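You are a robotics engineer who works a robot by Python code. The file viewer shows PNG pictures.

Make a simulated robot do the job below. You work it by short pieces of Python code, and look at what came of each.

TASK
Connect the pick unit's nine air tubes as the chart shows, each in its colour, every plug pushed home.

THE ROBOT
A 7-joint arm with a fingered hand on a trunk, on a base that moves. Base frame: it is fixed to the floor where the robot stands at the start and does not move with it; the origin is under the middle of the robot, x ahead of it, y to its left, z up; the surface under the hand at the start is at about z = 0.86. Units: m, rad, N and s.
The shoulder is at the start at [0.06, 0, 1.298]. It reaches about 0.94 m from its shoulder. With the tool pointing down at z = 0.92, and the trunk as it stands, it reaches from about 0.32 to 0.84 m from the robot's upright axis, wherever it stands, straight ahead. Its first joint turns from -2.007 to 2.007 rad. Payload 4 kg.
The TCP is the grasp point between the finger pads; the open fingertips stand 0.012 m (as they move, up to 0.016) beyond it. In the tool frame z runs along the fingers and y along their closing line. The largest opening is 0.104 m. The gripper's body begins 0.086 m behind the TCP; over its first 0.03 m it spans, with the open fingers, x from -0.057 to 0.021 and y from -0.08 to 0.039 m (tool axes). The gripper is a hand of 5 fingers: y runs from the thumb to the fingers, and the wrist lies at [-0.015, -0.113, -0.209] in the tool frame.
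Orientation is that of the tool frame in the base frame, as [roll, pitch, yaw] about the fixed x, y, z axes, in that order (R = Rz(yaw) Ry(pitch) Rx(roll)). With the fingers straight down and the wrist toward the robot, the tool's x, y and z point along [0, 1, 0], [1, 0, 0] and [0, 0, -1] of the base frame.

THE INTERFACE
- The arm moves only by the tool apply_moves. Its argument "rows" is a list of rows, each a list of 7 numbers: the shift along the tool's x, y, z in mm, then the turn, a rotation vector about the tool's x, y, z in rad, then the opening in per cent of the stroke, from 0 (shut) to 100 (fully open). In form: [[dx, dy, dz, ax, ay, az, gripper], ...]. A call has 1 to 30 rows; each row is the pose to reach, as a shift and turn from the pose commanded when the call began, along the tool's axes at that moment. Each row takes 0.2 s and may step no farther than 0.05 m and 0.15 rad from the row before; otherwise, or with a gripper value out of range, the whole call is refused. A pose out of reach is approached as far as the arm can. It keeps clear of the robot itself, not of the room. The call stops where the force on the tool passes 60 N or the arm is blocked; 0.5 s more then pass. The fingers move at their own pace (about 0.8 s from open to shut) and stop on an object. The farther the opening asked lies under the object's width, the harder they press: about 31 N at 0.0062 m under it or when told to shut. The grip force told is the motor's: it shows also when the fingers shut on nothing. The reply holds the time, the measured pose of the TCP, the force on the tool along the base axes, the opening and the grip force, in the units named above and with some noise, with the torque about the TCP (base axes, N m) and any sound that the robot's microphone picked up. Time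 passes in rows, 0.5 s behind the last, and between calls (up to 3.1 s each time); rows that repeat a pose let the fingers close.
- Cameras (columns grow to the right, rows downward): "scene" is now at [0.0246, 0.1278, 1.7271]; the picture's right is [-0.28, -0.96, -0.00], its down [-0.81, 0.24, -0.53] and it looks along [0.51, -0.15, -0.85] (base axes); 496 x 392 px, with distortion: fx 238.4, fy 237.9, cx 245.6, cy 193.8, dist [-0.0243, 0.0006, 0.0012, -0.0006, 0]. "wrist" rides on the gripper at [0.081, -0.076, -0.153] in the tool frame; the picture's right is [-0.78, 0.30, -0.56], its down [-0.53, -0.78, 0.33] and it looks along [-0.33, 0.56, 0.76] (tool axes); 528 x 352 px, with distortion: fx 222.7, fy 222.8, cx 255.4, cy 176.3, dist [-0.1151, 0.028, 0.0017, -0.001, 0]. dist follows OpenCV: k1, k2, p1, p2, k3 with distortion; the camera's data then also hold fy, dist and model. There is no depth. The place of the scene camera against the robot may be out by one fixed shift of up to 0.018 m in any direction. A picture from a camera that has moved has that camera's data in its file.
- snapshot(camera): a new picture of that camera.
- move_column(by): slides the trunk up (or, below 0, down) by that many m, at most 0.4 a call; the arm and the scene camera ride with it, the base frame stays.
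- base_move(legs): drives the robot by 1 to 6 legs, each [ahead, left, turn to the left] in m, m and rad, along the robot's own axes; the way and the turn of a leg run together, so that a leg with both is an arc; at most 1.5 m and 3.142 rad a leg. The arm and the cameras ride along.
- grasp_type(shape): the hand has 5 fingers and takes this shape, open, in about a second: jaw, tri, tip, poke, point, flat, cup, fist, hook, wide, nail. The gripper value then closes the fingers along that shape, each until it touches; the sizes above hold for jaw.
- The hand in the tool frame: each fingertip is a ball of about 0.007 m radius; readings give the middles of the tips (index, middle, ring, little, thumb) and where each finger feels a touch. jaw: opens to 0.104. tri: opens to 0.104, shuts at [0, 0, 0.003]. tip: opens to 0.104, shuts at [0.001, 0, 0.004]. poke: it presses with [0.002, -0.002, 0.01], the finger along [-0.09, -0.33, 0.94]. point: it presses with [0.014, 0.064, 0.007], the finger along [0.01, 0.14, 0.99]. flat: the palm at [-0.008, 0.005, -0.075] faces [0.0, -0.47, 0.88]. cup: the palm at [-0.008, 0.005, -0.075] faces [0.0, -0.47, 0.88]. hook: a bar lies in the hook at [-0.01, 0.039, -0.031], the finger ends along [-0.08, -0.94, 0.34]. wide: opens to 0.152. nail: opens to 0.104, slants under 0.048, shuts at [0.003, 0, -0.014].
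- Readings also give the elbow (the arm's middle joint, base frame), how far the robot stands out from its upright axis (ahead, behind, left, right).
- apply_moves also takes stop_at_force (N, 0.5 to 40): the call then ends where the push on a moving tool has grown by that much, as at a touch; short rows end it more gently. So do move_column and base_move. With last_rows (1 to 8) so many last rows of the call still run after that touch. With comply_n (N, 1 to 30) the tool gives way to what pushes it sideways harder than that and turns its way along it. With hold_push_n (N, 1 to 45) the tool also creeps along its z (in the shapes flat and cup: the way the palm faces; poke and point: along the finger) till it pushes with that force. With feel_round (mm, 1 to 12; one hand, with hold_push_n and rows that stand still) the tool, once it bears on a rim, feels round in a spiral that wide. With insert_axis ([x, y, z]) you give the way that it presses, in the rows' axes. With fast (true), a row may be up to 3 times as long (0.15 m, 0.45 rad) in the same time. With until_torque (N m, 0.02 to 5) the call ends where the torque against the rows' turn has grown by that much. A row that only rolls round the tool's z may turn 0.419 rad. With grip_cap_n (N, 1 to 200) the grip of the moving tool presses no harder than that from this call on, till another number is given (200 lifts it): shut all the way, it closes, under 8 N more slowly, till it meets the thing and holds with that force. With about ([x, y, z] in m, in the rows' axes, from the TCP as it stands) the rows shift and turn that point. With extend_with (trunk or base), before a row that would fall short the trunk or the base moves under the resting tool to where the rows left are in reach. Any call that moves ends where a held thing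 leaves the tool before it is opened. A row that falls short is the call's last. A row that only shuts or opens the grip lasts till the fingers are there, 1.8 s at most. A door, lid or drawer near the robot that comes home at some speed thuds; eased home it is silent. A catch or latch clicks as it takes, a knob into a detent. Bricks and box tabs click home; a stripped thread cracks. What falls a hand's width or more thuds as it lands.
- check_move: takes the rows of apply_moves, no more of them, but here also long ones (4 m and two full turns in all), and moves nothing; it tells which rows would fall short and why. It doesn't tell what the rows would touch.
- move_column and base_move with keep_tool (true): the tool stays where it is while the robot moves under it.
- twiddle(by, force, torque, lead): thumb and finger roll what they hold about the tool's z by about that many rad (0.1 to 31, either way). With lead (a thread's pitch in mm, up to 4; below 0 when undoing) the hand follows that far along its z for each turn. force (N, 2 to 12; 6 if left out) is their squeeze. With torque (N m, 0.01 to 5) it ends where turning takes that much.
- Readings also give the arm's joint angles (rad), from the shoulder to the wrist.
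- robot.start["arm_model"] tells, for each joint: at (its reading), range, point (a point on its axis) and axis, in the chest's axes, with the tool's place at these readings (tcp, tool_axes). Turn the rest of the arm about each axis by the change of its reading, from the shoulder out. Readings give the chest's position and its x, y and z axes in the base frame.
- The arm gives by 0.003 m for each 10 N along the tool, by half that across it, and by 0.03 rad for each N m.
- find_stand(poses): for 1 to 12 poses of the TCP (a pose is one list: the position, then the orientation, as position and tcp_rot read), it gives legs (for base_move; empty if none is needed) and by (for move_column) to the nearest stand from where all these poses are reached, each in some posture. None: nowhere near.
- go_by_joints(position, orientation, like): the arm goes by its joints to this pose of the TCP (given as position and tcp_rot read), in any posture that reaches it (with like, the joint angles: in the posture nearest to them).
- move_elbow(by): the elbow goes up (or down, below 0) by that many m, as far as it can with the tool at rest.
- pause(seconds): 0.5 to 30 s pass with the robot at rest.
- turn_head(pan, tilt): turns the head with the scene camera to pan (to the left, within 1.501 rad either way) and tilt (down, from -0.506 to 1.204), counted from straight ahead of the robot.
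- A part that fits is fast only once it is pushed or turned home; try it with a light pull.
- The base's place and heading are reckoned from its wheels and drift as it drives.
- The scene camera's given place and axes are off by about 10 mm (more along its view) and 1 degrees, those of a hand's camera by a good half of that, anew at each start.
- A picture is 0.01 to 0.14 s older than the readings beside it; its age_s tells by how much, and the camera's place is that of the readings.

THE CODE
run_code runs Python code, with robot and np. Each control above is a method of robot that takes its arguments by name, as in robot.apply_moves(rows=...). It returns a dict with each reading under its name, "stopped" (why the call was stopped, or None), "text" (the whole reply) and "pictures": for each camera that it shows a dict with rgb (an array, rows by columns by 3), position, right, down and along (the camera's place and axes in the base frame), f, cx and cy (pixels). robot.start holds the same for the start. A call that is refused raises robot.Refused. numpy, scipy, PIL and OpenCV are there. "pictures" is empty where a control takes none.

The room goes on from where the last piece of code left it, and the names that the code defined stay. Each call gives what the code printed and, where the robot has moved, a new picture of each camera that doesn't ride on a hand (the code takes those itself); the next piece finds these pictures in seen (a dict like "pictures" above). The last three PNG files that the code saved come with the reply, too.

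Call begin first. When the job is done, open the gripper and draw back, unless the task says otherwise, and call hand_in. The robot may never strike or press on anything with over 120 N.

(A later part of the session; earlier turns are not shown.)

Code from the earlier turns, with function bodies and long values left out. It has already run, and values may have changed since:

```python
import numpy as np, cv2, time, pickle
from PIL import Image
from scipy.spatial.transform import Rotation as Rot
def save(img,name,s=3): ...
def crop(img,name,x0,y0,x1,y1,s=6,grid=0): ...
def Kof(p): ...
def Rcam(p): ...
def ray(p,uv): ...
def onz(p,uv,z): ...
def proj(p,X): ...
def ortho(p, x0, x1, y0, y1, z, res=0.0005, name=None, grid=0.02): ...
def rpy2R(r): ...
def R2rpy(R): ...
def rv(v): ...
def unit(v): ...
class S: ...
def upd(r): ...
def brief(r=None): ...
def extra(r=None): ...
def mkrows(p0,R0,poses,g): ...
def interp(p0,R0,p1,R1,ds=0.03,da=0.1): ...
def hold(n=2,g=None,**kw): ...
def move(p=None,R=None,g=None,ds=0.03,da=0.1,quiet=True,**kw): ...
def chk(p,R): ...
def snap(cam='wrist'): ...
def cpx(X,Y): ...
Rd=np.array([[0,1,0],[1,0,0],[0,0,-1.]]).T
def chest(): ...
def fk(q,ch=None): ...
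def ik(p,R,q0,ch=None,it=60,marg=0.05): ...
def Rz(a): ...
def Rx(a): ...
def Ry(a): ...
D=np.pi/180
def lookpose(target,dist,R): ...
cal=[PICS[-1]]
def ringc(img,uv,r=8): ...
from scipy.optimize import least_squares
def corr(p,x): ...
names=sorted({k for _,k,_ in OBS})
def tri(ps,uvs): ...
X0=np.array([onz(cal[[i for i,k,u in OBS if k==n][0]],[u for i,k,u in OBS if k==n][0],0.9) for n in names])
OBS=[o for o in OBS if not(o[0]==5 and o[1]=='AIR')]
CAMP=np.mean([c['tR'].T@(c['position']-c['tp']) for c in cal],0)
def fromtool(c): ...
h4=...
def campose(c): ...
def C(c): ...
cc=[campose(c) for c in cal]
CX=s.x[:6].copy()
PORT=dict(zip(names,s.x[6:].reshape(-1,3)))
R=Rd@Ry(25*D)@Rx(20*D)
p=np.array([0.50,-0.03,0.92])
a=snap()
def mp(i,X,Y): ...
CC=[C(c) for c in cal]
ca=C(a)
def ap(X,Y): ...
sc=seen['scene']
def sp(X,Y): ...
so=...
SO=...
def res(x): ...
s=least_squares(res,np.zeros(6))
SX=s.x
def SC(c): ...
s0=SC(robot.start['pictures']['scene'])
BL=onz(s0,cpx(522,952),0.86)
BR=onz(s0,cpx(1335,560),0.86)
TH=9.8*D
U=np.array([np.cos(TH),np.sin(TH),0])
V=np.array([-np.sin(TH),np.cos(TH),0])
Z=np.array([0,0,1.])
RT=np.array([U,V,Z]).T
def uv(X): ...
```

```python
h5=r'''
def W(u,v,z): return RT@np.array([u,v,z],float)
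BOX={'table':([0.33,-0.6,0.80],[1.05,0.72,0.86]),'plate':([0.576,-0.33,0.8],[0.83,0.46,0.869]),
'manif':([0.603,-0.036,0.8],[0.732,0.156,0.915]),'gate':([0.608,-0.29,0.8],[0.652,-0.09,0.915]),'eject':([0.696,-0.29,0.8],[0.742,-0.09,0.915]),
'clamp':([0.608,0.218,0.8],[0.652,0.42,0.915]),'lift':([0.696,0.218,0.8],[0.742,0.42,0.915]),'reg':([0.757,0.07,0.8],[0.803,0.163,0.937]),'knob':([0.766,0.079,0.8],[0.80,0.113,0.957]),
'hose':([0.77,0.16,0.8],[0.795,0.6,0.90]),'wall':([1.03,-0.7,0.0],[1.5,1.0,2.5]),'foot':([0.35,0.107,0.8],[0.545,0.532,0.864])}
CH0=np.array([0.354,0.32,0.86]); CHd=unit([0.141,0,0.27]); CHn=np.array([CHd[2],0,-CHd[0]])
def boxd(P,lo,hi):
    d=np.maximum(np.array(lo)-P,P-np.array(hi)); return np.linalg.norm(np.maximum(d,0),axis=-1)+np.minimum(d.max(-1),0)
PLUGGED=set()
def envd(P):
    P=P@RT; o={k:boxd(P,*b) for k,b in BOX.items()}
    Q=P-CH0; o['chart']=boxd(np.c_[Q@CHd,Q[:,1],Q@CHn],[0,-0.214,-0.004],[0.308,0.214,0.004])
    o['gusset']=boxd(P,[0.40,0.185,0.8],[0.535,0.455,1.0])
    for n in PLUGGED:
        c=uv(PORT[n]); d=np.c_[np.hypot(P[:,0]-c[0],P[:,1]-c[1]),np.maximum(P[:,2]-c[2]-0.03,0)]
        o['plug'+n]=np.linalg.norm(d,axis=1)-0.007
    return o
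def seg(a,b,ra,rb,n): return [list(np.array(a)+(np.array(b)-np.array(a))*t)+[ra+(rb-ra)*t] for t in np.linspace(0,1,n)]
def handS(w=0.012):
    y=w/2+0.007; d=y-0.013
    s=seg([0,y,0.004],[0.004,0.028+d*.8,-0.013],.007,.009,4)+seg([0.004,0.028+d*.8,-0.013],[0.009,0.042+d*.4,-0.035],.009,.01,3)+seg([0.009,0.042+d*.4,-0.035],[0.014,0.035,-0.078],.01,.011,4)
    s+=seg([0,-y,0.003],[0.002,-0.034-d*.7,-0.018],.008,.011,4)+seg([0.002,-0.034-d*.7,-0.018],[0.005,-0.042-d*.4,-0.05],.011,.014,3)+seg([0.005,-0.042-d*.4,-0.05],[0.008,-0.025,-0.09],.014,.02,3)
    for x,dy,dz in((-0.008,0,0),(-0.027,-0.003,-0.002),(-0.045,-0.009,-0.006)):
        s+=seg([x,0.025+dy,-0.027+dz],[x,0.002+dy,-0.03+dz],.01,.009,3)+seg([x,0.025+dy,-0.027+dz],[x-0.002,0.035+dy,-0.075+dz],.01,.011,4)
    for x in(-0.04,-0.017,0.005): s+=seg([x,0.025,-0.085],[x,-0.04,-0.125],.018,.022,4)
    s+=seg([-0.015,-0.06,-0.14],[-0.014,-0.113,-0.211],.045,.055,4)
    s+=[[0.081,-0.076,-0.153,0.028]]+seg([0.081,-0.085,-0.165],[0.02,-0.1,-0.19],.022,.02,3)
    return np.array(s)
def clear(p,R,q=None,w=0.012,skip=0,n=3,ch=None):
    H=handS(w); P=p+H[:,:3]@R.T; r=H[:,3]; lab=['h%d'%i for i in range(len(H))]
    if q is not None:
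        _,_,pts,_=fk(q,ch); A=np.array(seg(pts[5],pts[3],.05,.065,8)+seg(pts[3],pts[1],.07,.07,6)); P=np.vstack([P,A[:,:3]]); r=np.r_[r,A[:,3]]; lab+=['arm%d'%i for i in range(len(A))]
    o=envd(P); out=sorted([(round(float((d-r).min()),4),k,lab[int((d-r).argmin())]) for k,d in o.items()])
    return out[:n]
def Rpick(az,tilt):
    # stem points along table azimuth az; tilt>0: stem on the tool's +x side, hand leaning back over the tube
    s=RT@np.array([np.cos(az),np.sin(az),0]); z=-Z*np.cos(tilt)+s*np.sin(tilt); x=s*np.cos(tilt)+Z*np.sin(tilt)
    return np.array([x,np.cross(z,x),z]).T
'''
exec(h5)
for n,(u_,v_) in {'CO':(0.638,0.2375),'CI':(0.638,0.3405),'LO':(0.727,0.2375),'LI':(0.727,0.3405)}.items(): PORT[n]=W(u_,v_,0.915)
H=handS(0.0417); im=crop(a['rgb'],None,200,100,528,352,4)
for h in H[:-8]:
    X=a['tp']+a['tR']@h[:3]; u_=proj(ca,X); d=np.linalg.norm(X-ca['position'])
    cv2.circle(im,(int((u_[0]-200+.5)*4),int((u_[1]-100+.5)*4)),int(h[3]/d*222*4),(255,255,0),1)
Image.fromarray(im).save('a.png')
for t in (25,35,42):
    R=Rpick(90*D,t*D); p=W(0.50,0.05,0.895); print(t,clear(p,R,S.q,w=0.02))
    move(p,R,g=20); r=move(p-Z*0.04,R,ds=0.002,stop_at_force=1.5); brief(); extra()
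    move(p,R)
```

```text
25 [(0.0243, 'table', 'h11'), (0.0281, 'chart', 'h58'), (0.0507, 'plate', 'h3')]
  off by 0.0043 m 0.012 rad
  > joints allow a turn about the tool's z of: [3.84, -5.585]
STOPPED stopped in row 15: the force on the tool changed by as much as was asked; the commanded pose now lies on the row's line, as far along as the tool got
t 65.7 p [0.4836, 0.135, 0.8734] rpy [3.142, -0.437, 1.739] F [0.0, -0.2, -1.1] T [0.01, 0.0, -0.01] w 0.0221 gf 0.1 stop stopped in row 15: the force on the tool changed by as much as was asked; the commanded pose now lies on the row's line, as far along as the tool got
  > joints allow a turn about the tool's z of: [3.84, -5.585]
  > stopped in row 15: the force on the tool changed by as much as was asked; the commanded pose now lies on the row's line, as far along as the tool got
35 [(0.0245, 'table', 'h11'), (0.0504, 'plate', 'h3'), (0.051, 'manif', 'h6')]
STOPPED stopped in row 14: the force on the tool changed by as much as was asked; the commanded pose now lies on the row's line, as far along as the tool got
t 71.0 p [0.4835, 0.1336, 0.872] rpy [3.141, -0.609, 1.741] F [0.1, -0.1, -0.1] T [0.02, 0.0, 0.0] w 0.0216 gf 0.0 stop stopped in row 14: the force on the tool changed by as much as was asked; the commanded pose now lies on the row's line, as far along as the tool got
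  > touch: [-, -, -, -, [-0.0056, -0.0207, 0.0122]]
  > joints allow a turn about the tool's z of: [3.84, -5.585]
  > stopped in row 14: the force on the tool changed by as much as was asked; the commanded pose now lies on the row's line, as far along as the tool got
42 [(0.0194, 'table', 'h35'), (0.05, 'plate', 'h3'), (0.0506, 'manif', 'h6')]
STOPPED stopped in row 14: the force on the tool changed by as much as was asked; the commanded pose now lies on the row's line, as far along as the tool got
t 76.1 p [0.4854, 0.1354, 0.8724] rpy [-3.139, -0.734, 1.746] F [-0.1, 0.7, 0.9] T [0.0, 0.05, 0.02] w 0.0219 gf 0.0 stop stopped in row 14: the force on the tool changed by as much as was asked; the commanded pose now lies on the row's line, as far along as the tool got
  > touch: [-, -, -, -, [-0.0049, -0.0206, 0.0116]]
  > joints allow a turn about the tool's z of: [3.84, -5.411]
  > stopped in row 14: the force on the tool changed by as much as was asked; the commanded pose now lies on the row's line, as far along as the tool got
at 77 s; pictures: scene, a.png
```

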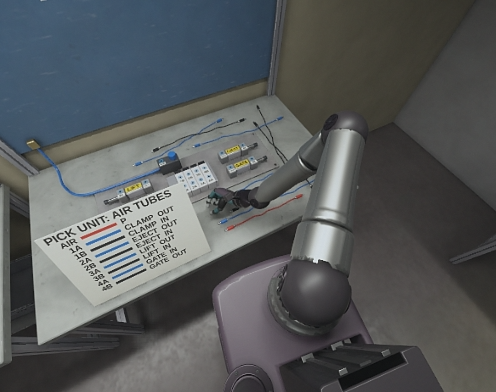

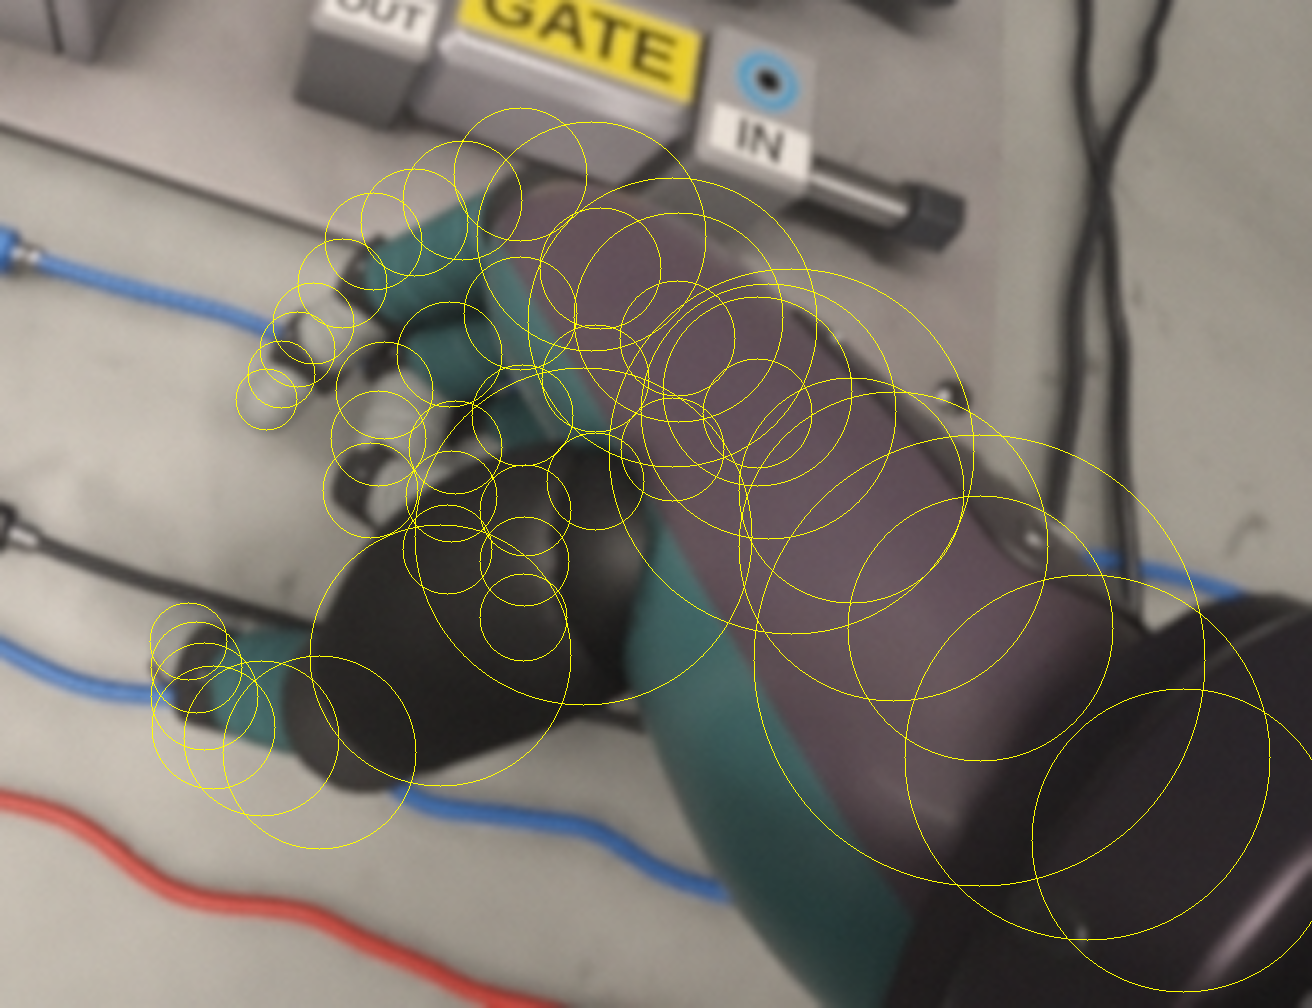

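```python
for t in (42,48,54):
    R=Rpick(90*D,t*D); p=W(0.50,0.05,0.895); print(t,clear(p,R,S.q,w=0.02))
    move(p,R,g=20); r=move(p-Z*0.04,R,ds=0.002,stop_at_force=2.5); r=hold(3); brief(); extra(); print(r['fingertips'])
    move(p,R)
print(S.q,S.r['elbow'])
```

```text
42 [(0.0194, 'table', 'h35'), (0.05, 'plate', 'h3'), (0.0506, 'manif', 'h6')]
STOPPED stopped in row 14: the force on the tool changed by as much as was asked; the commanded pose now lies on the row's line, as far along as the tool got
t 81.8 p [0.4832, 0.1371, 0.8723] rpy [3.141, -0.734, 1.739] F [0.3, 0.6, 0.8] T [-0.01, 0.01, -0.02] w 0.0221 gf 0.1 stop None
  > mean force: [0.04, 0.32, 0.35]
  > joints allow a turn about the tool's z of: [4.014, -5.411]
[[-0.0004, 0.0166, 0.0038], [-0.0089, -0.0043, -0.0464], [-0.0246, -0.0068, -0.0556], [-0.0367, -0.0077, -0.062], [-0.0002, -0.0187, 0.0025]]
48 [(0.0136, 'table', 'h35'), (0.0495, 'plate', 'h3'), (0.0503, 'manif', 'h6')]
STOPPED stopped in row 16: the force on the tool changed by as much as was asked; the commanded pose now lies on the row's line, as far along as the tool got
t 87.9 p [0.4848, 0.1348, 0.8729] rpy [-3.141, -0.84, 1.744] F [-0.5, 0.6, 1.3] T [0.01, 0.01, 0.0] w 0.0192 gf 0.0 stop None
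  > mean force: [-0.13, 0.56, 0.89]
  > touch: [-, -, -, -, [-0.0063, -0.0202, 0.011]]
  > joints allow a turn about the tool's z of: [3.84, -5.411]
[[-0.0004, 0.0183, 0.0046], [-0.0089, -0.0043, -0.0464], [-0.0246, -0.0068, -0.0556], [-0.0373, -0.0078, -0.0616], [0.0001, -0.0185, 0.0039]]
54 [(0.008, 'table', 'h35'), (0.048, 'plate', 'h28'), (0.0499, 'manif', 'h6')]
STOPPED stopped in row 11: the force on the tool changed by as much as was asked; the commanded pose now lies on the row's line, as far along as the tool got
t 93.7 p [0.485, 0.1344, 0.8779] rpy [3.136, -0.943, 1.744] F [-0.3, 0.4, 2.3] T [-0.04, -0.05, 0.04] w 0.0191 gf 0.1 stop None
  > mean force: [0.12, -0.44, 0.9]
  > touch: [-, -, -, [-0.0505, 0.0151, -0.0411], -]
  > joints allow a turn about the tool's z of: [3.84, -5.411]
[[-0.0004, 0.0183, 0.0046], [-0.0089, -0.0043, -0.0464], [-0.0246, -0.0068, -0.0556], [-0.0362, -0.008, -0.0615], [0.0003, -0.0184, 0.0034]]
[ 0.737  1.56   0.559  1.747 -1.546 -0.517  0.984] [0.3166, -0.2343, 1.2965]
at 94 s; pictures: scene
```

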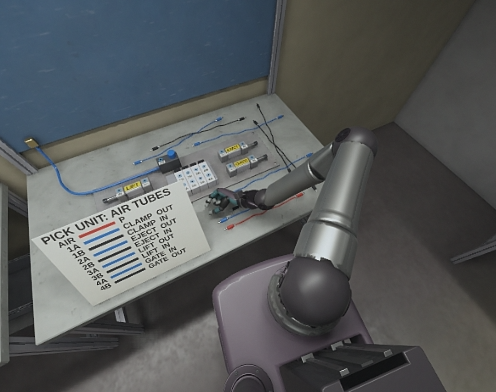

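```python
h6=r'''
def plugpts(c,s,up=None):
    # wire model of a plug: centre of body c, stem direction s
    s=unit(s); up=Z if up is None else up
    a=np.cross(s,up); a=unit(a if np.linalg.norm(a)>1e-3 else np.cross(s,U)); b=np.cross(a,s)
    def ring(t,r,n): return [c+s*t+r*(a*np.cos(k*2*np.pi/n)+b*np.sin(k*2*np.pi/n)) for k in range(n)]
    return np.array(ring(.013,.0069,6)+ring(-.013,.0069,6)),np.array(ring(.013,.003,12)+ring(.023,.003,12)),np.array(ring(-.013,.004,12)+ring(-.02,.004,12))
class View:
    def __init__(s,pic,X,hw=45,hh=35,sc=8,raw=False):
        s.c=pic if raw else (C(pic) if pic['cam']=='wrist' else SC(pic)); u=proj(s.c,X); s.x0=int(np.clip(u[0]-hw,0,pic['rgb'].shape[1]-2*hw)); s.y0=int(np.clip(u[1]-hh,0,pic['rgb'].shape[0]-2*hh)); s.sc=sc
        s.im=crop(pic['rgb'],None,s.x0,s.y0,s.x0+2*hw,s.y0+2*hh,sc); s.clean=s.im.copy()
    def px(s,X): return ((proj(s.c,X)-[s.x0,s.y0]+.5)*s.sc).astype(np.int32)
    def uv(s,X,Y): return np.array([s.x0+X/s.sc-.5,s.y0+Y/s.sc-.5])
    def plug(s,c,d,up=None,col=(255,255,0)):
        for P in plugpts(c,d,up): cv2.polylines(s.im,[cv2.convexHull(s.px(P))],True,col,1)
        return s
    def dot(s,X,col=(255,0,0),r=3): cv2.circle(s.im,tuple(int(v) for v in s.px(X)),r,col,-1); return s
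    def ring(s,X,r,col=(255,0,0)):
        cv2.polylines(s.im,[s.px(np.array([X+r*np.array([np.cos(t),np.sin(t),0]) for t in np.linspace(0,6.28,24)]))],True,col,1); return s
    def ball(s,X,r,col=(0,255,0)):
        cv2.circle(s.im,tuple(int(v) for v in s.px(X)),int(r/np.linalg.norm(X-s.c['position'])*s.c['f']*s.sc),col,1); return s
    def save(s,name,both=False): Image.fromarray(np.hstack([s.clean,s.im]) if both else s.im).save(name); return s
PIN=np.array([0,0,0.0035])
'''
exec(h6)
c=np.array([0.5348,0.0712,0.866]); az=92*D; R=Rpick(az,45*D); s=RT@[np.cos(az),np.sin(az),0]
p=c-0.002*s-R@PIN; p[2]=0.872+0.02
print(clear(p,R,S.q,w=0.03),clear(p-Z*0.02,R,S.q,w=0.03))
move(S.p+Z*0.01); move(p,R,g=28); hold(2); brief(); a=snap()
v=View(a,c,70,50,8).plug(c,s)
for i in(0,4): v.ball(S.p+S.R@S.r['fingertips'][i],0.007)
v.save('a.png')
```

```text
[(0.0102, 'manif', 'h6'), (0.0135, 'table', 'h35'), (0.0138, 'plate', 'h35')] [(-0.0065, 'table', 'h35'), (0.0033, 'plate', 'h2'), (0.0086, 'manif', 'h6')]
t 96.6 p [0.534, 0.0661, 0.8928] rpy [-3.131, -0.787, 1.773] F [-1.0, 0.8, -0.4] T [0.02, 0.01, 0.0] w 0.0313 gf 0.0 stop None
at 97 s; pictures: scene, a.png
```

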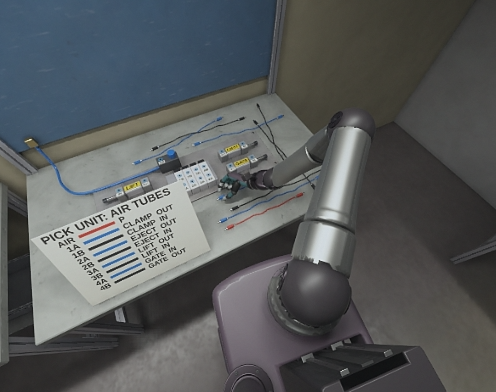

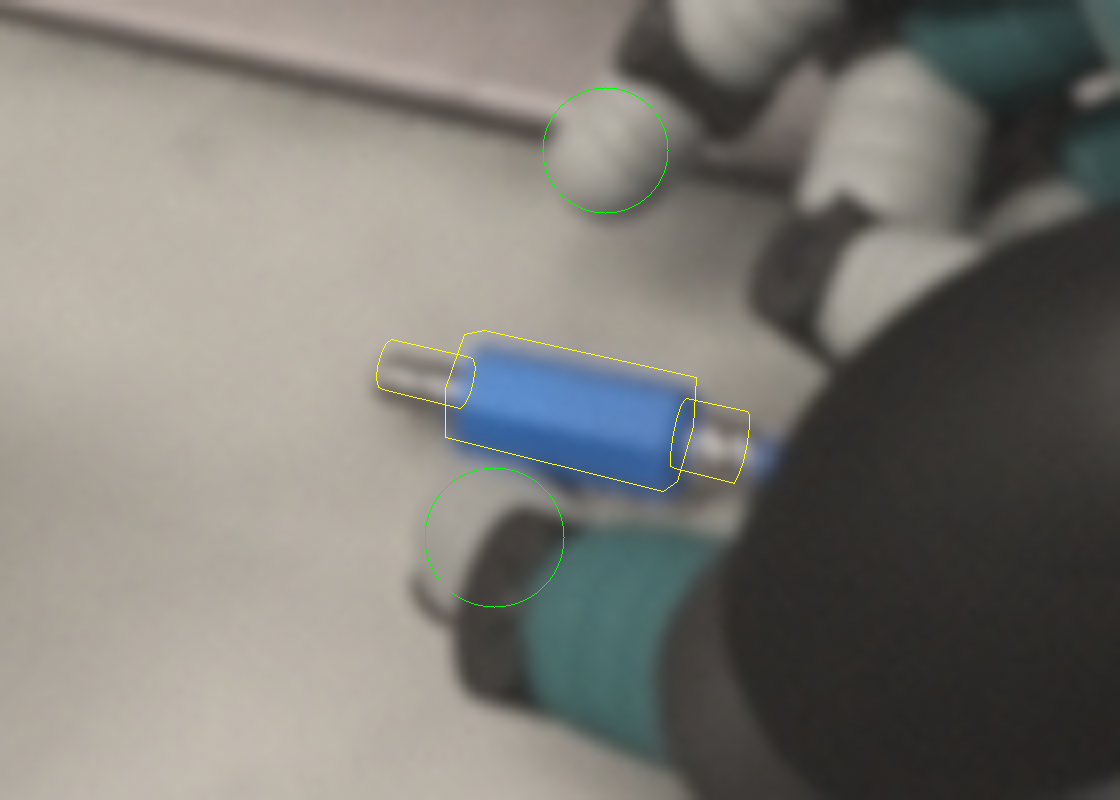

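```python
c=c-0.001*U; p=c-0.002*s-R@PIN; p[2]=0.882
move(p,R,g=24); r=move(p-Z*0.014,R,ds=0.002,stop_at_force=2.5); brief(); extra()
r=hold(1,0,grip_cap_n=8); r=hold(3,0); brief(); extra(); print(r['fingertips'])
a=snap(); v=View(a,c,50,40,8).plug(c,s)
move(S.p+Z*0.012,ds=0.004); r=hold(2); brief(); extra(); print(r['fingertips'])
b=snap(); v2=View(b,c+Z*0.012,50,40,8).plug(c+Z*0.012,s)
Image.fromarray(np.hstack([v.im,v2.im])).save('a.png')
```

```text
STOPPED stopped in row 8: the force on the tool changed by as much as was asked; the commanded pose now lies on the row's line, as far along as the tool got
t 99.5 p [0.5354, 0.067, 0.8714] rpy [-3.14, -0.785, 1.77] F [1.0, 0.6, 0.4] T [0.01, -0.01, -0.05] w 0.0261 gf 0.0 stop stopped in row 8: the force on the tool changed by as much as was asked; the commanded pose now lies on the row's line, as far along as the tool got
  > touch: [-, -, -, -, [-0.0054, -0.0225, 0.0112]]
  > joints allow a turn about the tool's z of: [3.665, -5.411]
  > stopped in row 8: the force on the tool changed by as much as was asked; the commanded pose now lies on the row's line, as far along as the tool got
t 101.7 p [0.5366, 0.0676, 0.8718] rpy [-3.14, -0.785, 1.77] F [-0.2, 0.4, 1.4] T [0.0, 0.02, -0.01] w 0.0088 gf 3.5 stop None
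  > mean force: [-0.39, 0.03, 1.66]
  > touch: [[-0.0011, 0.0058, 0.0057], -, -, -, [-0.0024, -0.008, 0.0055]]
  > joints allow a turn about the tool's z of: [3.665, -5.411]
[[0.0005, 0.0109, 0.004], [-0.0083, -0.0034, -0.0546], [-0.0254, -0.006, -0.0604], [-0.0356, -0.0073, -0.0672], [0.0015, -0.0118, 0.0024]]
t 103.4 p [0.5364, 0.0671, 0.8835] rpy [3.141, -0.784, 1.773] F [-0.2, -0.2, 0.0] T [0.04, -0.03, 0.0] w 0.0076 gf 3.5 stop None
  > mean force: [0.06, 0.02, -0.36]
  > touch: [[-0.0009, 0.0063, 0.0054], -, -, -, [-0.0016, -0.0062, 0.0058]]
  > joints allow a turn about the tool's z of: [3.665, -5.411]
[[0.0005, 0.0109, 0.004], [-0.0083, -0.0034, -0.0546], [-0.0254, -0.006, -0.0604], [-0.0371, -0.0072, -0.068], [0.0005, -0.0107, 0.0031]]
at 103 s; pictures: scene, a.png
```

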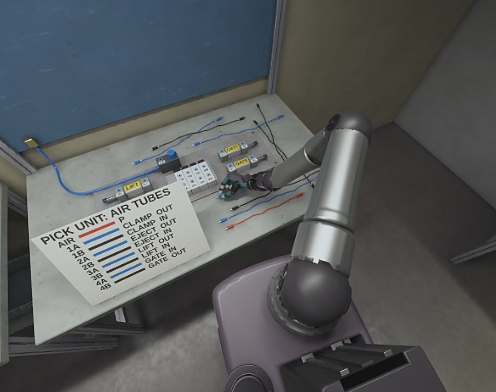

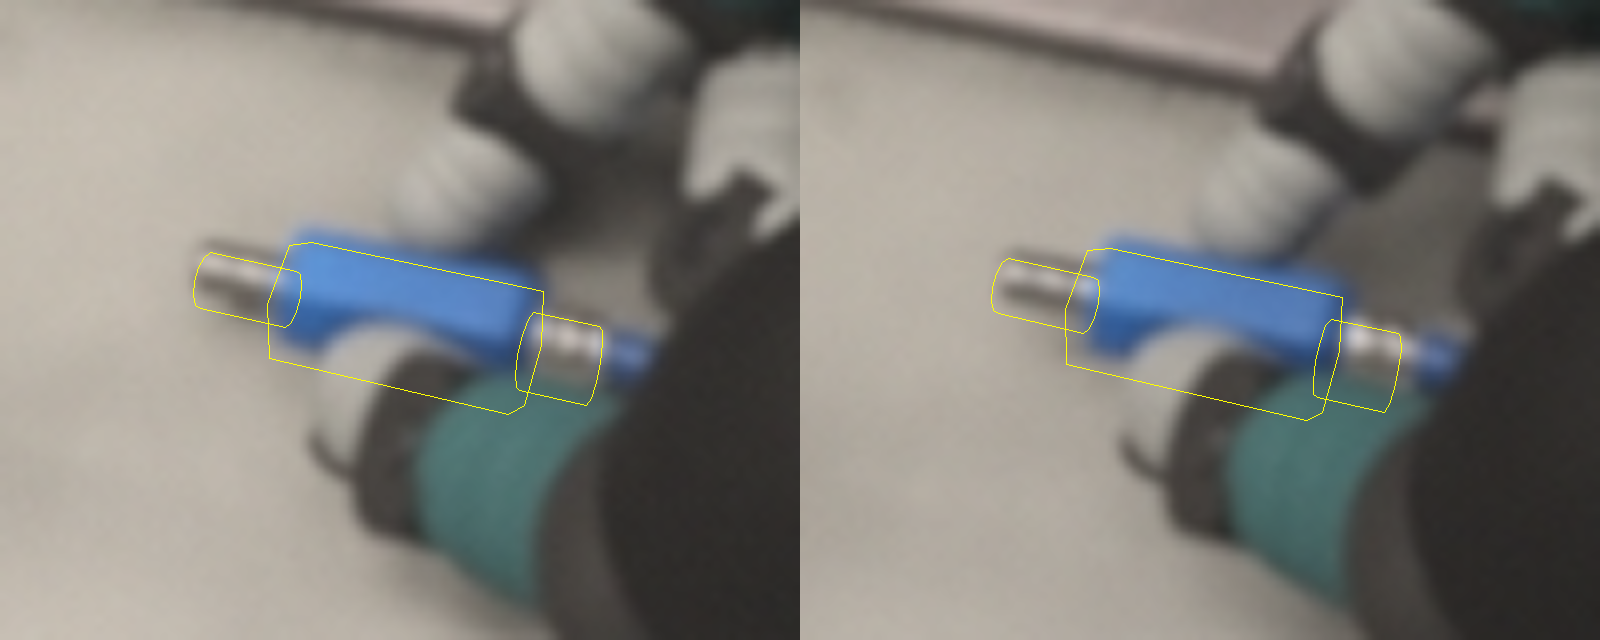

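```python
def tips(): f=S.r['fingertips']; print('  tips',f[0],f[4])
r=hold(4,0,grip_cap_n=14); brief(); extra(); tips()
cT=S.R.T@(c+Z*0.012-S.p); sT=S.R.T@s; upT=S.R.T@Z
def inhand(pic): return View(pic,pic['tp']+pic['tR']@cT,50,40,8).plug(pic['tp']+pic['tR']@cT,pic['tR']@sT,pic['tR']@upT)
v=inhand(snap())
move(S.p+Z*0.06,ds=0.008); r=hold(2); brief(); extra(); tips()
b=snap(); v2=inhand(b)
Image.fromarray(np.hstack([v.im,v2.im])).save('a.png')
crop(snap('scene')['rgb'],'b.png',190,120,350,240,6)
```

```text
t 104.5 p [0.5364, 0.0672, 0.8834] rpy [3.141, -0.784, 1.773] F [0.2, 0.8, -0.4] T [-0.03, -0.03, -0.01] w 0.0001 gf 6.1 stop stopped in row 4: the held thing left the tool; the commanded pose is now the measured one
  > mean force: [-0.08, 0.13, -0.15]
  > joints allow a turn about the tool's z of: [3.665, -5.411]
  > stopped in row 4: the held thing left the tool; the commanded pose is now the measured one
  tips [0.0006, 0.0067, 0.005] [0.0001, -0.0065, 0.0035]
t 107.1 p [0.5357, 0.0649, 0.9444] rpy [3.141, -0.784, 1.773] F [-0.4, -0.3, -0.3] T [0.04, -0.02, 0.04] w 0.0001 gf 14.0 stop None
  > mean force: [-0.17, 0.2, 0.04]
  > joints allow a turn about the tool's z of: [3.491, -5.411]
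  tips [0.0017, 0.0037, 0.0046] [-0.001, -0.0052, 0.0023]
at 107 s; pictures: scene, a.png, b.png
```

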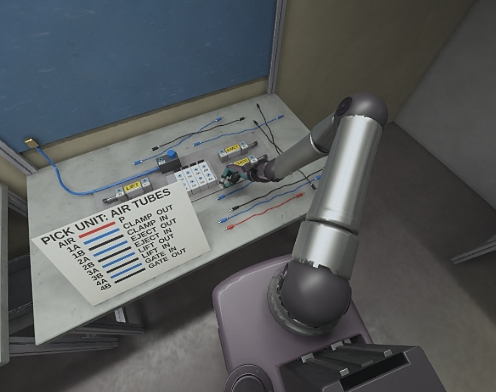

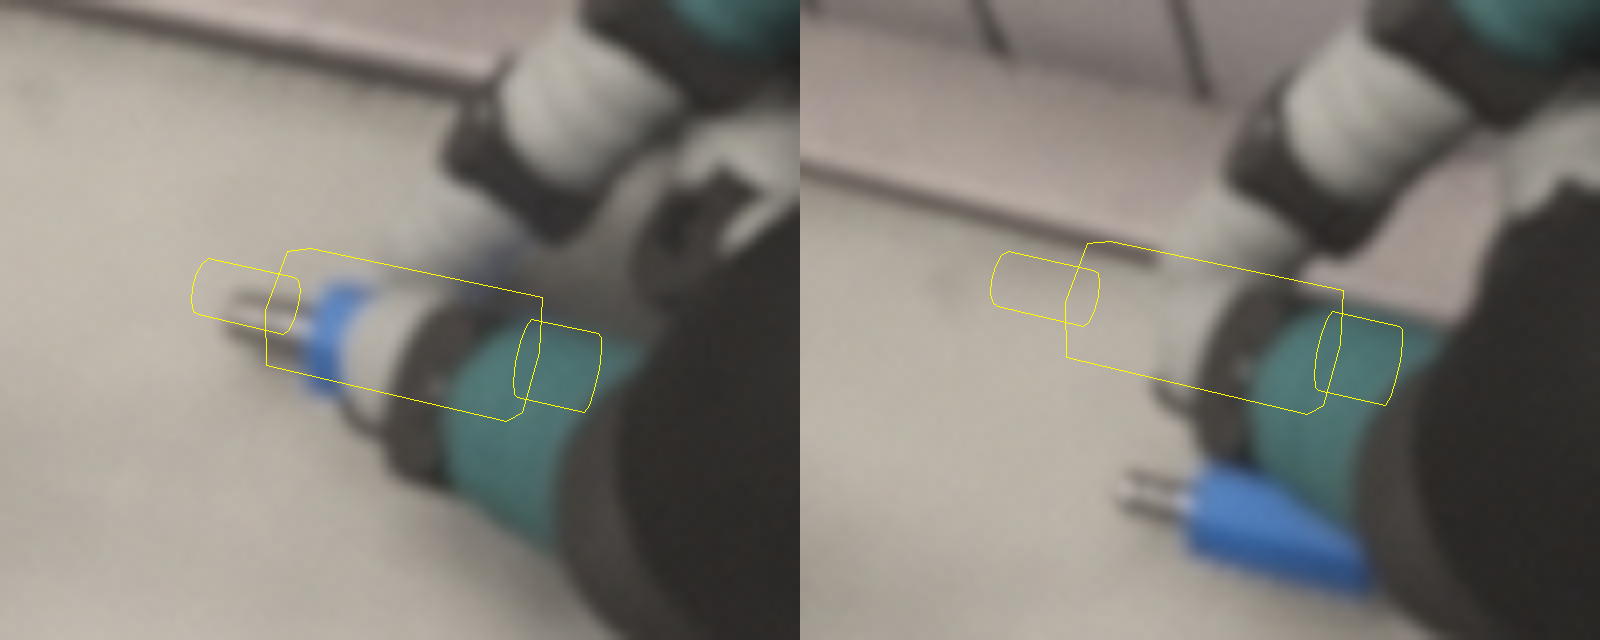

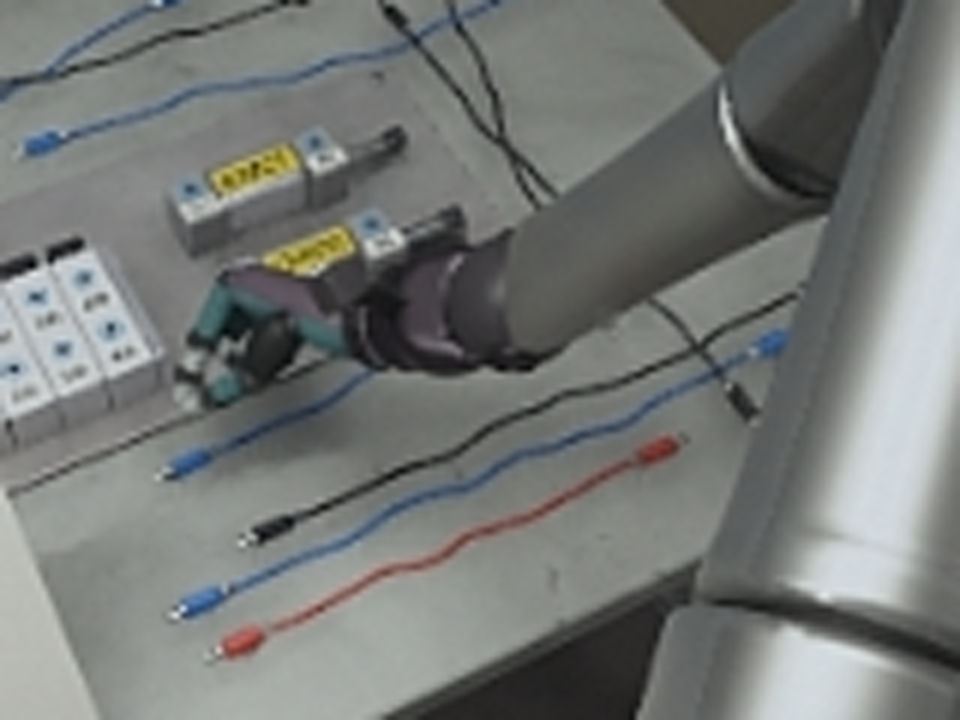

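```python
hold(3,30)
R=Rpick(90*D,30*D); p=W(0.503,0.04,0.93); move(p,R)
upd(robot.grasp_type(shape='nail')); hold(4,22,grip_cap_n=8); tips()
for t in (24,32,38):
    R=Rpick(90*D,t*D); p=W(0.503,0.045,0.88); print(t,clear(p,R,S.q,w=0.02))
    move(p,R); r=move(p-Z*0.035,R,ds=0.002,stop_at_force=3); r=hold(3); brief(); extra(); tips()
    if t==32: a=snap()
    move(p,R)
View(a,a['tp'],80,60,7).save('a.png')
```

```text
tips [0.0035, 0.0186, -0.0138] [0.0015, -0.0195, -0.0157]
24 [(0.0093, 'table', 'h11'), (0.0253, 'chart', 'h58'), (0.0395, 'plate', 'h3')]
STOPPED stopped in row 15: the force on the tool changed by as much as was asked; the commanded pose now lies on the row's line, as far along as the tool got
t 119.6 p [0.4881, 0.1294, 0.8546] rpy [3.14, -0.413, 1.74] F [0.6, 0.3, 1.0] T [0.01, 0.05, -0.02] w 0.0236 gf 0.1 stop None
  > mean force: [-0.04, 0.55, 1.28]
  > touch: [-, -, -, -, [-0.0023, -0.022, -0.0075]]
  > joints allow a turn about the tool's z of: [3.84, -5.585]
  tips [0.0035, 0.0186, -0.0138] [0.0018, -0.0189, -0.0158]
32 [(0.0095, 'table', 'h11'), (0.0393, 'plate', 'h3'), (0.0464, 'manif', 'h6')]
STOPPED stopped in row 16: the force on the tool changed by as much as was asked; the commanded pose now lies on the row's line, as far along as the tool got
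t 125.7 p [0.4878, 0.1315, 0.8548] rpy [-3.138, -0.562, 1.739] F [-1.0, -0.5, 0.0] T [0.0, -0.01, 0.0] w 0.0237 gf 0.0 stop None
  > mean force: [-0.07, -0.03, 0.32]
  > joints allow a turn about the tool's z of: [3.84, -5.411]
  tips [0.0035, 0.0186, -0.0138] [0.002, -0.0193, -0.0151]
38 [(0.0083, 'table', 'h35'), (0.0391, 'plate', 'h3'), (0.0464, 'manif', 'h6')]
STOPPED stopped in row 13: the force on the tool changed by as much as was asked; the commanded pose now lies on the row's line, as far along as the tool got
t 131.2 p [0.4873, 0.1304, 0.8601] rpy [-3.138, -0.663, 1.739] F [-1.1, -0.4, 2.4] T [-0.2, -0.05, -0.02] w 0.0237 gf 0.1 stop None
  > mean force: [-0.38, -0.01, 1.65]
  > touch: [-, -, -, [-0.0472, 0.0126, -0.0398], -]
  > joints allow a turn about the tool's z of: [3.84, -5.411]
  tips [0.0035, 0.0186, -0.0138] [0.002, -0.0193, -0.0151]
at 132 s; pictures: scene, a.png
```

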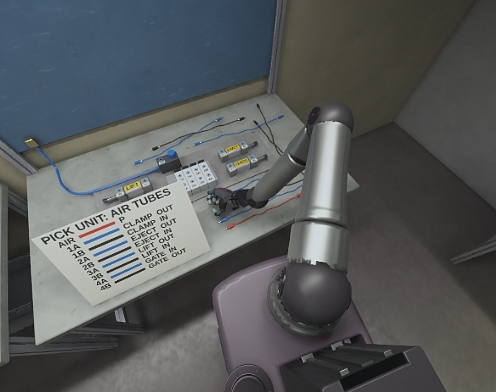

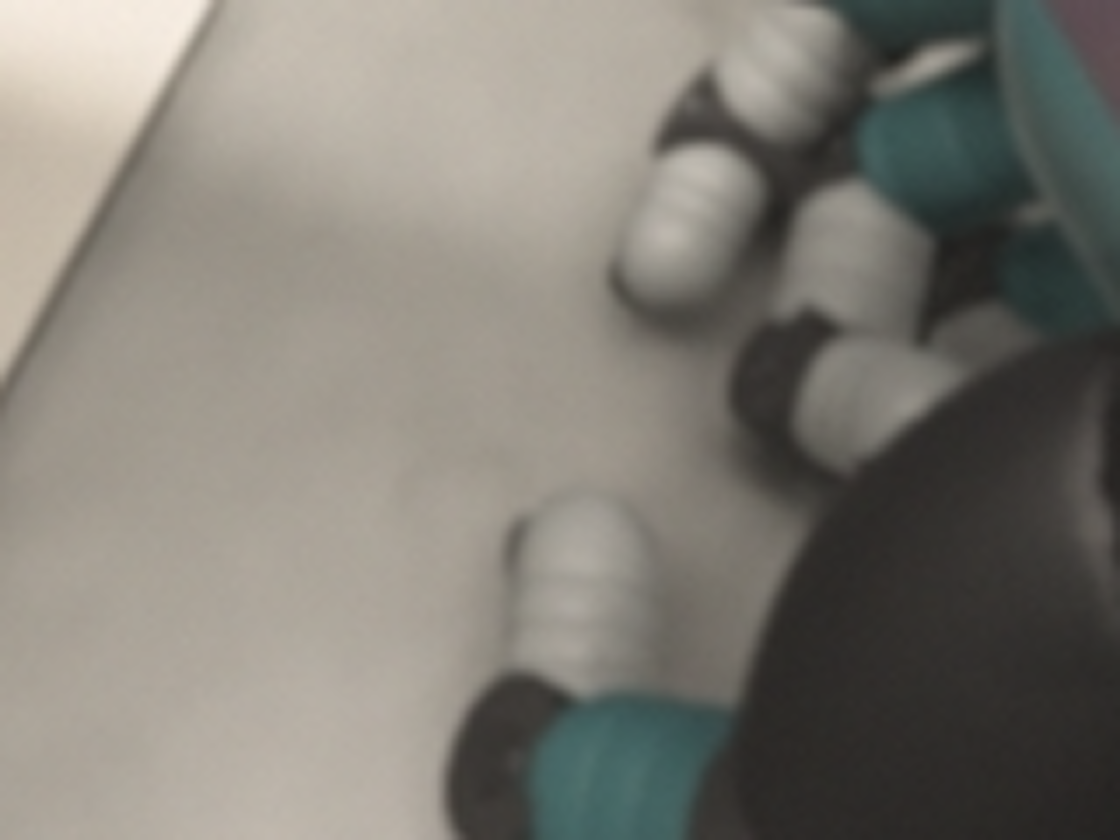

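```python
h7=r'''
def score(img,col):
    f=img.astype(float); R_,G_,B_=f[...,0],f[...,1],f[...,2]
    if col=='blue': return np.clip((B_-R_)/(B_+R_+10)/0.25,0,1)*(B_>G_+3)
    if col=='red': return np.clip(((R_-G_)/(R_+G_+10)-0.05)/0.22,0,1)
    g=f.mean(2); return np.clip((150-g)/80,0,1)
def sil(cam,c,s,up,x0,y0,w,h,ss=4,L=0.0125,rad=0.0069):
    a=unit(np.cross(s,up)); b=np.cross(a,s)
    P=np.array([c+s*t+rad*(a*np.cos(k*np.pi/3)+b*np.sin(k*np.pi/3)) for k in range(6) for t in(L,-L)])
    hull=cv2.convexHull(proj(cam,P).astype(np.float32)).reshape(-1,2).astype(float)
    ys,xs=np.mgrid[y0:y0+h,x0:x0+w]; d=np.full(xs.shape,-1e9); cen=hull.mean(0)
    for i in range(len(hull)):
        e=hull[(i+1)%len(hull)]-hull[i]; n=unit([e[1],-e[0]]) if np.linalg.norm(e)>1e-6 else None
        if n is None: continue
        if n@(hull[i]-cen)<0: n=-n
        d=np.maximum(d,(xs-hull[i,0])*n[0]+(ys-hull[i,1])*n[1])
    return d
def fitflat(pic,c0,az0,col,z=0.866,search=0.012,daz=25):
    cam=C(pic); sc_=score(pic['rgb'],col); u0=proj(cam,c0); hw=int((search+0.022)/np.linalg.norm(c0-cam['position'])*cam['f']*1.2)
    x0=int(max(0,u0[0]-hw)); y0=int(max(0,u0[1]-hw)); I=sc_[y0:int(u0[1]+hw),x0:int(u0[0]+hw)]; h,w=I.shape
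    def cost(x):
        c=np.array([c0[0]+x[0]/1000,c0[1]+x[1]/1000,z]); a=az0+x[2]*D; s=RT@[np.cos(a),np.sin(a),0]
        d=sil(cam,c,s,Z,x0,y0,w,h); k=(1/(1+np.exp(np.clip(d/0.5,-30,30))))
        out=(1-k)/(1+np.exp(np.clip((d-3)/0.5,-30,30)))
        wi=k if col!='black' else k*(0.15+1/(1+np.exp(np.clip((-d-2.5)/0.5,-30,30))))
        return -(I*wi).sum()/(wi.sum()+1e-6)+(I*out).sum()/(out.sum()+1e-6)
    from scipy.optimize import minimize
    g=np.arange(-search*1000,search*1000+1,3)
    best=min(((cost([i,j,k]),(i,j,k)) for i in g for j in g for k in np.arange(-daz,daz+1,max(daz/2,1))))
    r=minimize(cost,best[1],method='Nelder-Mead',options=dict(xatol=0.05,fatol=1e-4,initial_simplex=np.array(best[1])+np.vstack([np.zeros(3),np.diag([1.5,1.5,5])])))
    x=r.x; return np.array([c0[0]+x[0]/1000,c0[1]+x[1]/1000,z]),az0+x[2]*D,-r.fun
def sdir(az): return RT@np.array([np.cos(az),np.sin(az),0])
'''
exec(h7)
R=Rpick(92*D,30*D); move(S.p+Z*0.02); move(c-0.03*s+Z*0.035+U*0.0,R,g=30); hold(2); a=snap()
c,az,q=fitflat(a,c,az,'blue'); s=sdir(az); print(c,az/D,q)
View(a,c,60,45,8).plug(c,s).save('a.png')
```

```text
[0.5366 0.0706 0.866 ] 91.23946198454583 0.7672391499643516
at 135 s; pictures: scene, a.png
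```

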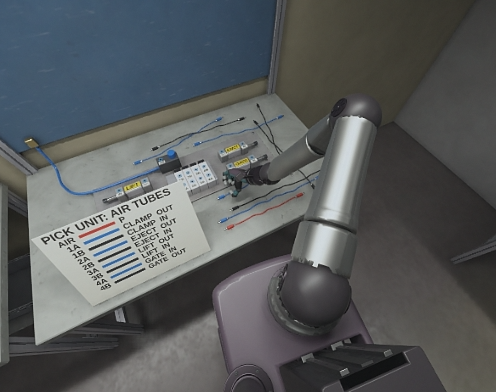

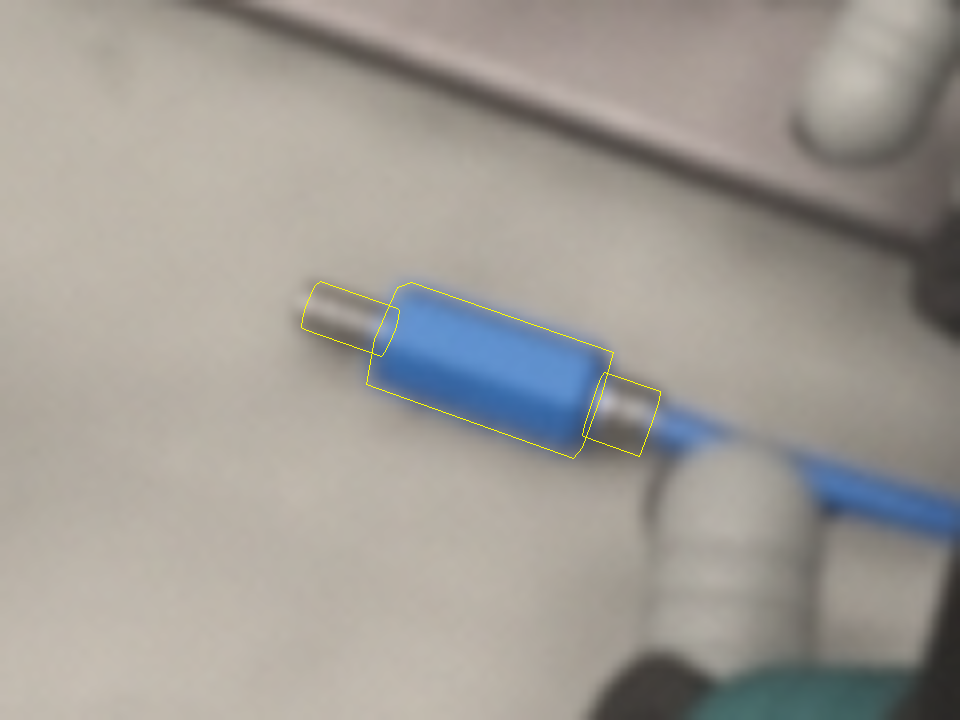

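```python
NPIN=np.array([0.0026,0,-0.0145])
R=Rpick(az,28*D); p=c-0.002*s-R@NPIN; p[2]=0.875
move(p,R,g=22); r=move(p-Z*0.026,R,ds=0.002,stop_at_force=3); brief(); extra()
r=hold(5,0,grip_cap_n=5,hold_push_n=3); brief(); extra(); tips()
a=snap(); v=View(a,c,50,40,8).plug(c,s)
move(S.p+Z*0.008,ds=0.004); r=hold(2); brief(); extra(); tips()
b=snap(); v2=View(b,c+Z*0.008,50,40,8).plug(c+Z*0.008,s)
Image.fromarray(np.hstack([v.im,v2.im])).save('a.png')
```

```text
STOPPED stopped in row 11: the force on the tool changed by as much as was asked; the commanded pose now lies on the row's line, as far along as the tool got
t 139.0 p [0.5362, 0.073, 0.8617] rpy [3.134, -0.486, 1.766] F [0.0, -1.1, 1.2] T [0.01, -0.01, -0.03] w 0.0231 gf 0.0 stop stopped in row 11: the force on the tool changed by as much as was asked; the commanded pose now lies on the row's line, as far along as the tool got
  > touch: [[-0.0029, 0.0347, -0.019], -, -, -, -]
  > joints allow a turn about the tool's z of: [3.665, -5.585]
  > stopped in row 11: the force on the tool changed by as much as was asked; the commanded pose now lies on the row's line, as far along as the tool got
t 141.4 p [0.5362, 0.0743, 0.8616] rpy [3.136, -0.486, 1.765] F [0.3, -0.7, 3.7] T [-0.02, 0.04, -0.02] w 0.0066 gf 4.8 stop None
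  > mean force: [-0.71, -0.4, 4.15]
  > touch: [[-0.0001, 0.0031, -0.0075], -, -, -, [-0.0009, -0.0082, -0.0068]]
  > joints allow a turn about the tool's z of: [3.665, -5.585]
  tips [0.004, 0.0096, -0.0146] [0.0035, -0.0129, -0.0153]
STOPPED stopped in row 3: the held thing left the tool; the commanded pose is now the measured one
t 143.8 p [0.5355, 0.0734, 0.8668] rpy [3.136, -0.486, 1.765] F [-0.1, 0.2, -0.5] T [0.0, -0.01, 0.01] w 0.0 gf 4.7 stop None
  > mean force: [0.18, 0.18, 0.14]
  > joints allow a turn about the tool's z of: [3.665, -5.585]
  tips [0.0038, 0.0035, -0.0138] [0.0036, -0.007, -0.0158]
at 144 s; pictures: scene, a.png
```

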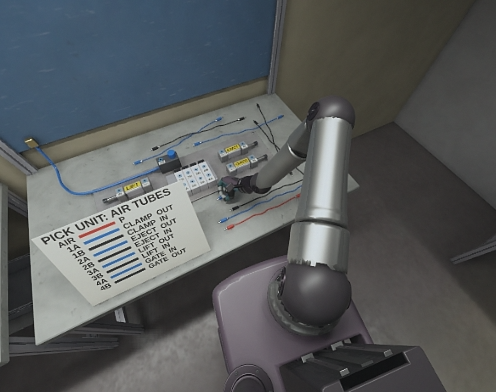

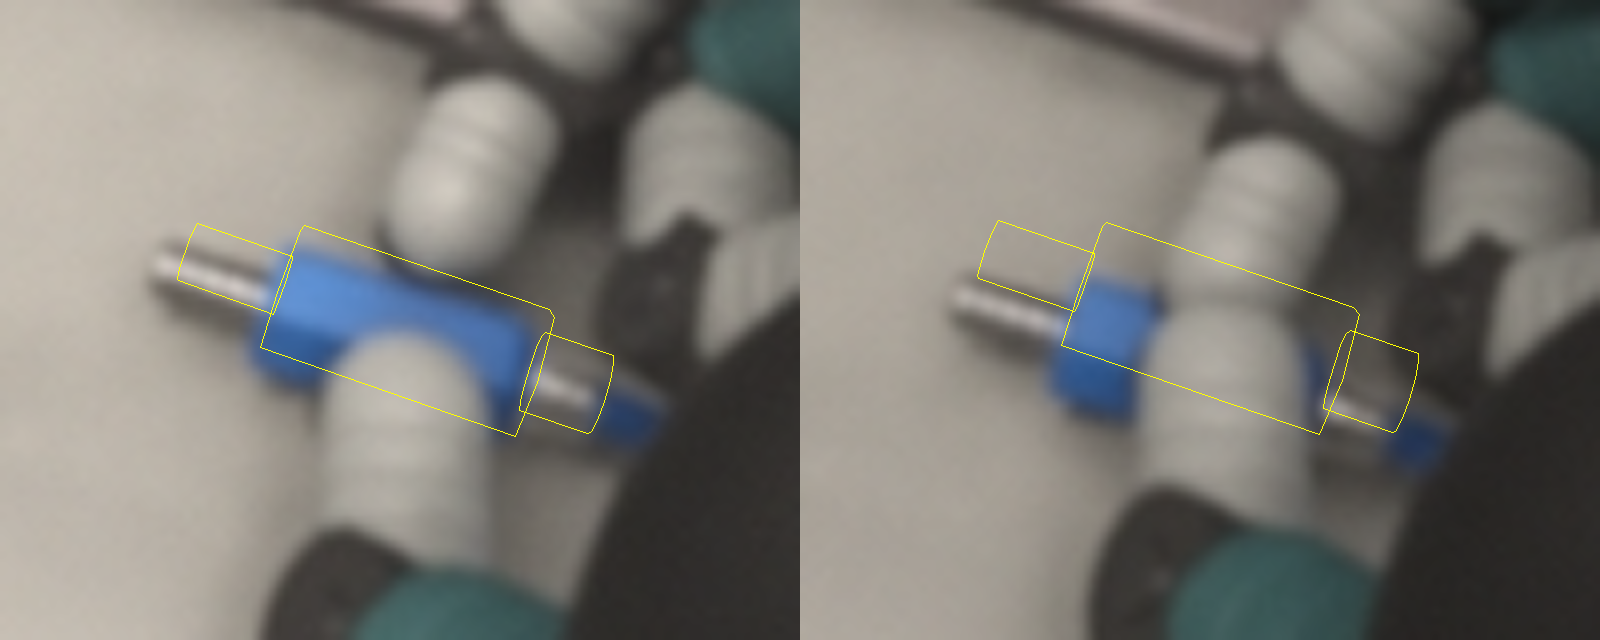

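```python
hold(3,22); move(S.p+Z*0.04); upd(robot.grasp_type(shape='tip')); hold(4,26)
R=Rpick(az,45*D); move(c-0.03*s+Z*0.04,R); hold(2); a=snap()
c,az,q=fitflat(a,c,az,'blue'); s=sdir(az); print(c,az/D,q)
R=Rpick(az,45*D); p=c-0.002*s-R@PIN; p[2]=0.882
move(p,R,g=22); r=move(p-Z*0.014,R,ds=0.002,stop_at_force=3); brief(); extra()
for k in range(3):
    r=upd(robot.apply_moves(rows=[list(R.T@[0,0,-1.0])+[0,0,0,22]]*4)); brief(); extra(); tips()
```

```text
[0.5347 0.0719 0.866 ] 94.1885414829538 0.756754816330154
STOPPED stopped in row 7: the force on the tool changed by as much as was asked; the commanded pose now lies on the row's line, as far along as the tool got
t 154.4 p [0.5365, 0.0682, 0.8713] rpy [-3.141, -0.79, 1.813] F [-0.6, 0.6, 1.0] T [-0.04, 0.0, -0.03] w 0.0236 gf 0.1 stop stopped in row 7: the force on the tool changed by as much as was asked; the commanded pose now lies on the row's line, as far along as the tool got
  > touch: [-, -, -, -, [-0.0052, -0.0217, 0.0119]]
  > joints allow a turn about the tool's z of: [3.491, -2.094]
  > stopped in row 7: the force on the tool changed by as much as was asked; the commanded pose now lies on the row's line, as far along as the tool got
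t 155.9 p [0.5353, 0.0679, 0.8715] rpy [-3.138, -0.79, 1.811] F [0.3, -0.1, 2.3] T [0.03, 0.05, 0.03] w 0.0247 gf 0.1 stop None
  > mean force: [-0.13, -0.46, 2.19]
  > touch: [-, -, -, -, [-0.0053, -0.0206, 0.0109]]
  > joints allow a turn about the tool's z of: [3.491, -2.094]
  tips [0.0006, 0.018, 0.0041] [0.0003, -0.0194, 0.0024]
t 156.9 p [0.5357, 0.0679, 0.8712] rpy [-3.138, -0.79, 1.811] F [-0.3, -1.1, 3.3] T [-0.04, 0.05, 0.0] w 0.0236 gf 0.0 stop None
  > mean force: [0.35, -1.37, 3.8]
  > touch: [-, -, -, -, [-0.0057, -0.0217, 0.0123]]
  > joints allow a turn about the tool's z of: [3.491, -1.92]
  tips [0.0006, 0.018, 0.0041] [0.0, -0.0193, 0.0031]
t 158.0 p [0.5372, 0.0671, 0.8716] rpy [3.14, -0.793, 1.812] F [-1.7, -0.4, 8.2] T [0.01, 0.01, -0.05] w 0.0224 gf 0.2 stop None
  > mean force: [-0.81, -1.18, 7.66]
  > touch: [[-0.005, 0.0178, 0.0106], -, [-0.0334, 0.0313, -0.0326], -, [-0.0039, -0.0217, 0.011]]
  > joints allow a turn about the tool's z of: [3.491, -1.92]
  tips [-0.0009, 0.0173, 0.0043] [0.0012, -0.0197, 0.0028]
at 158 s; pictures: scene
```

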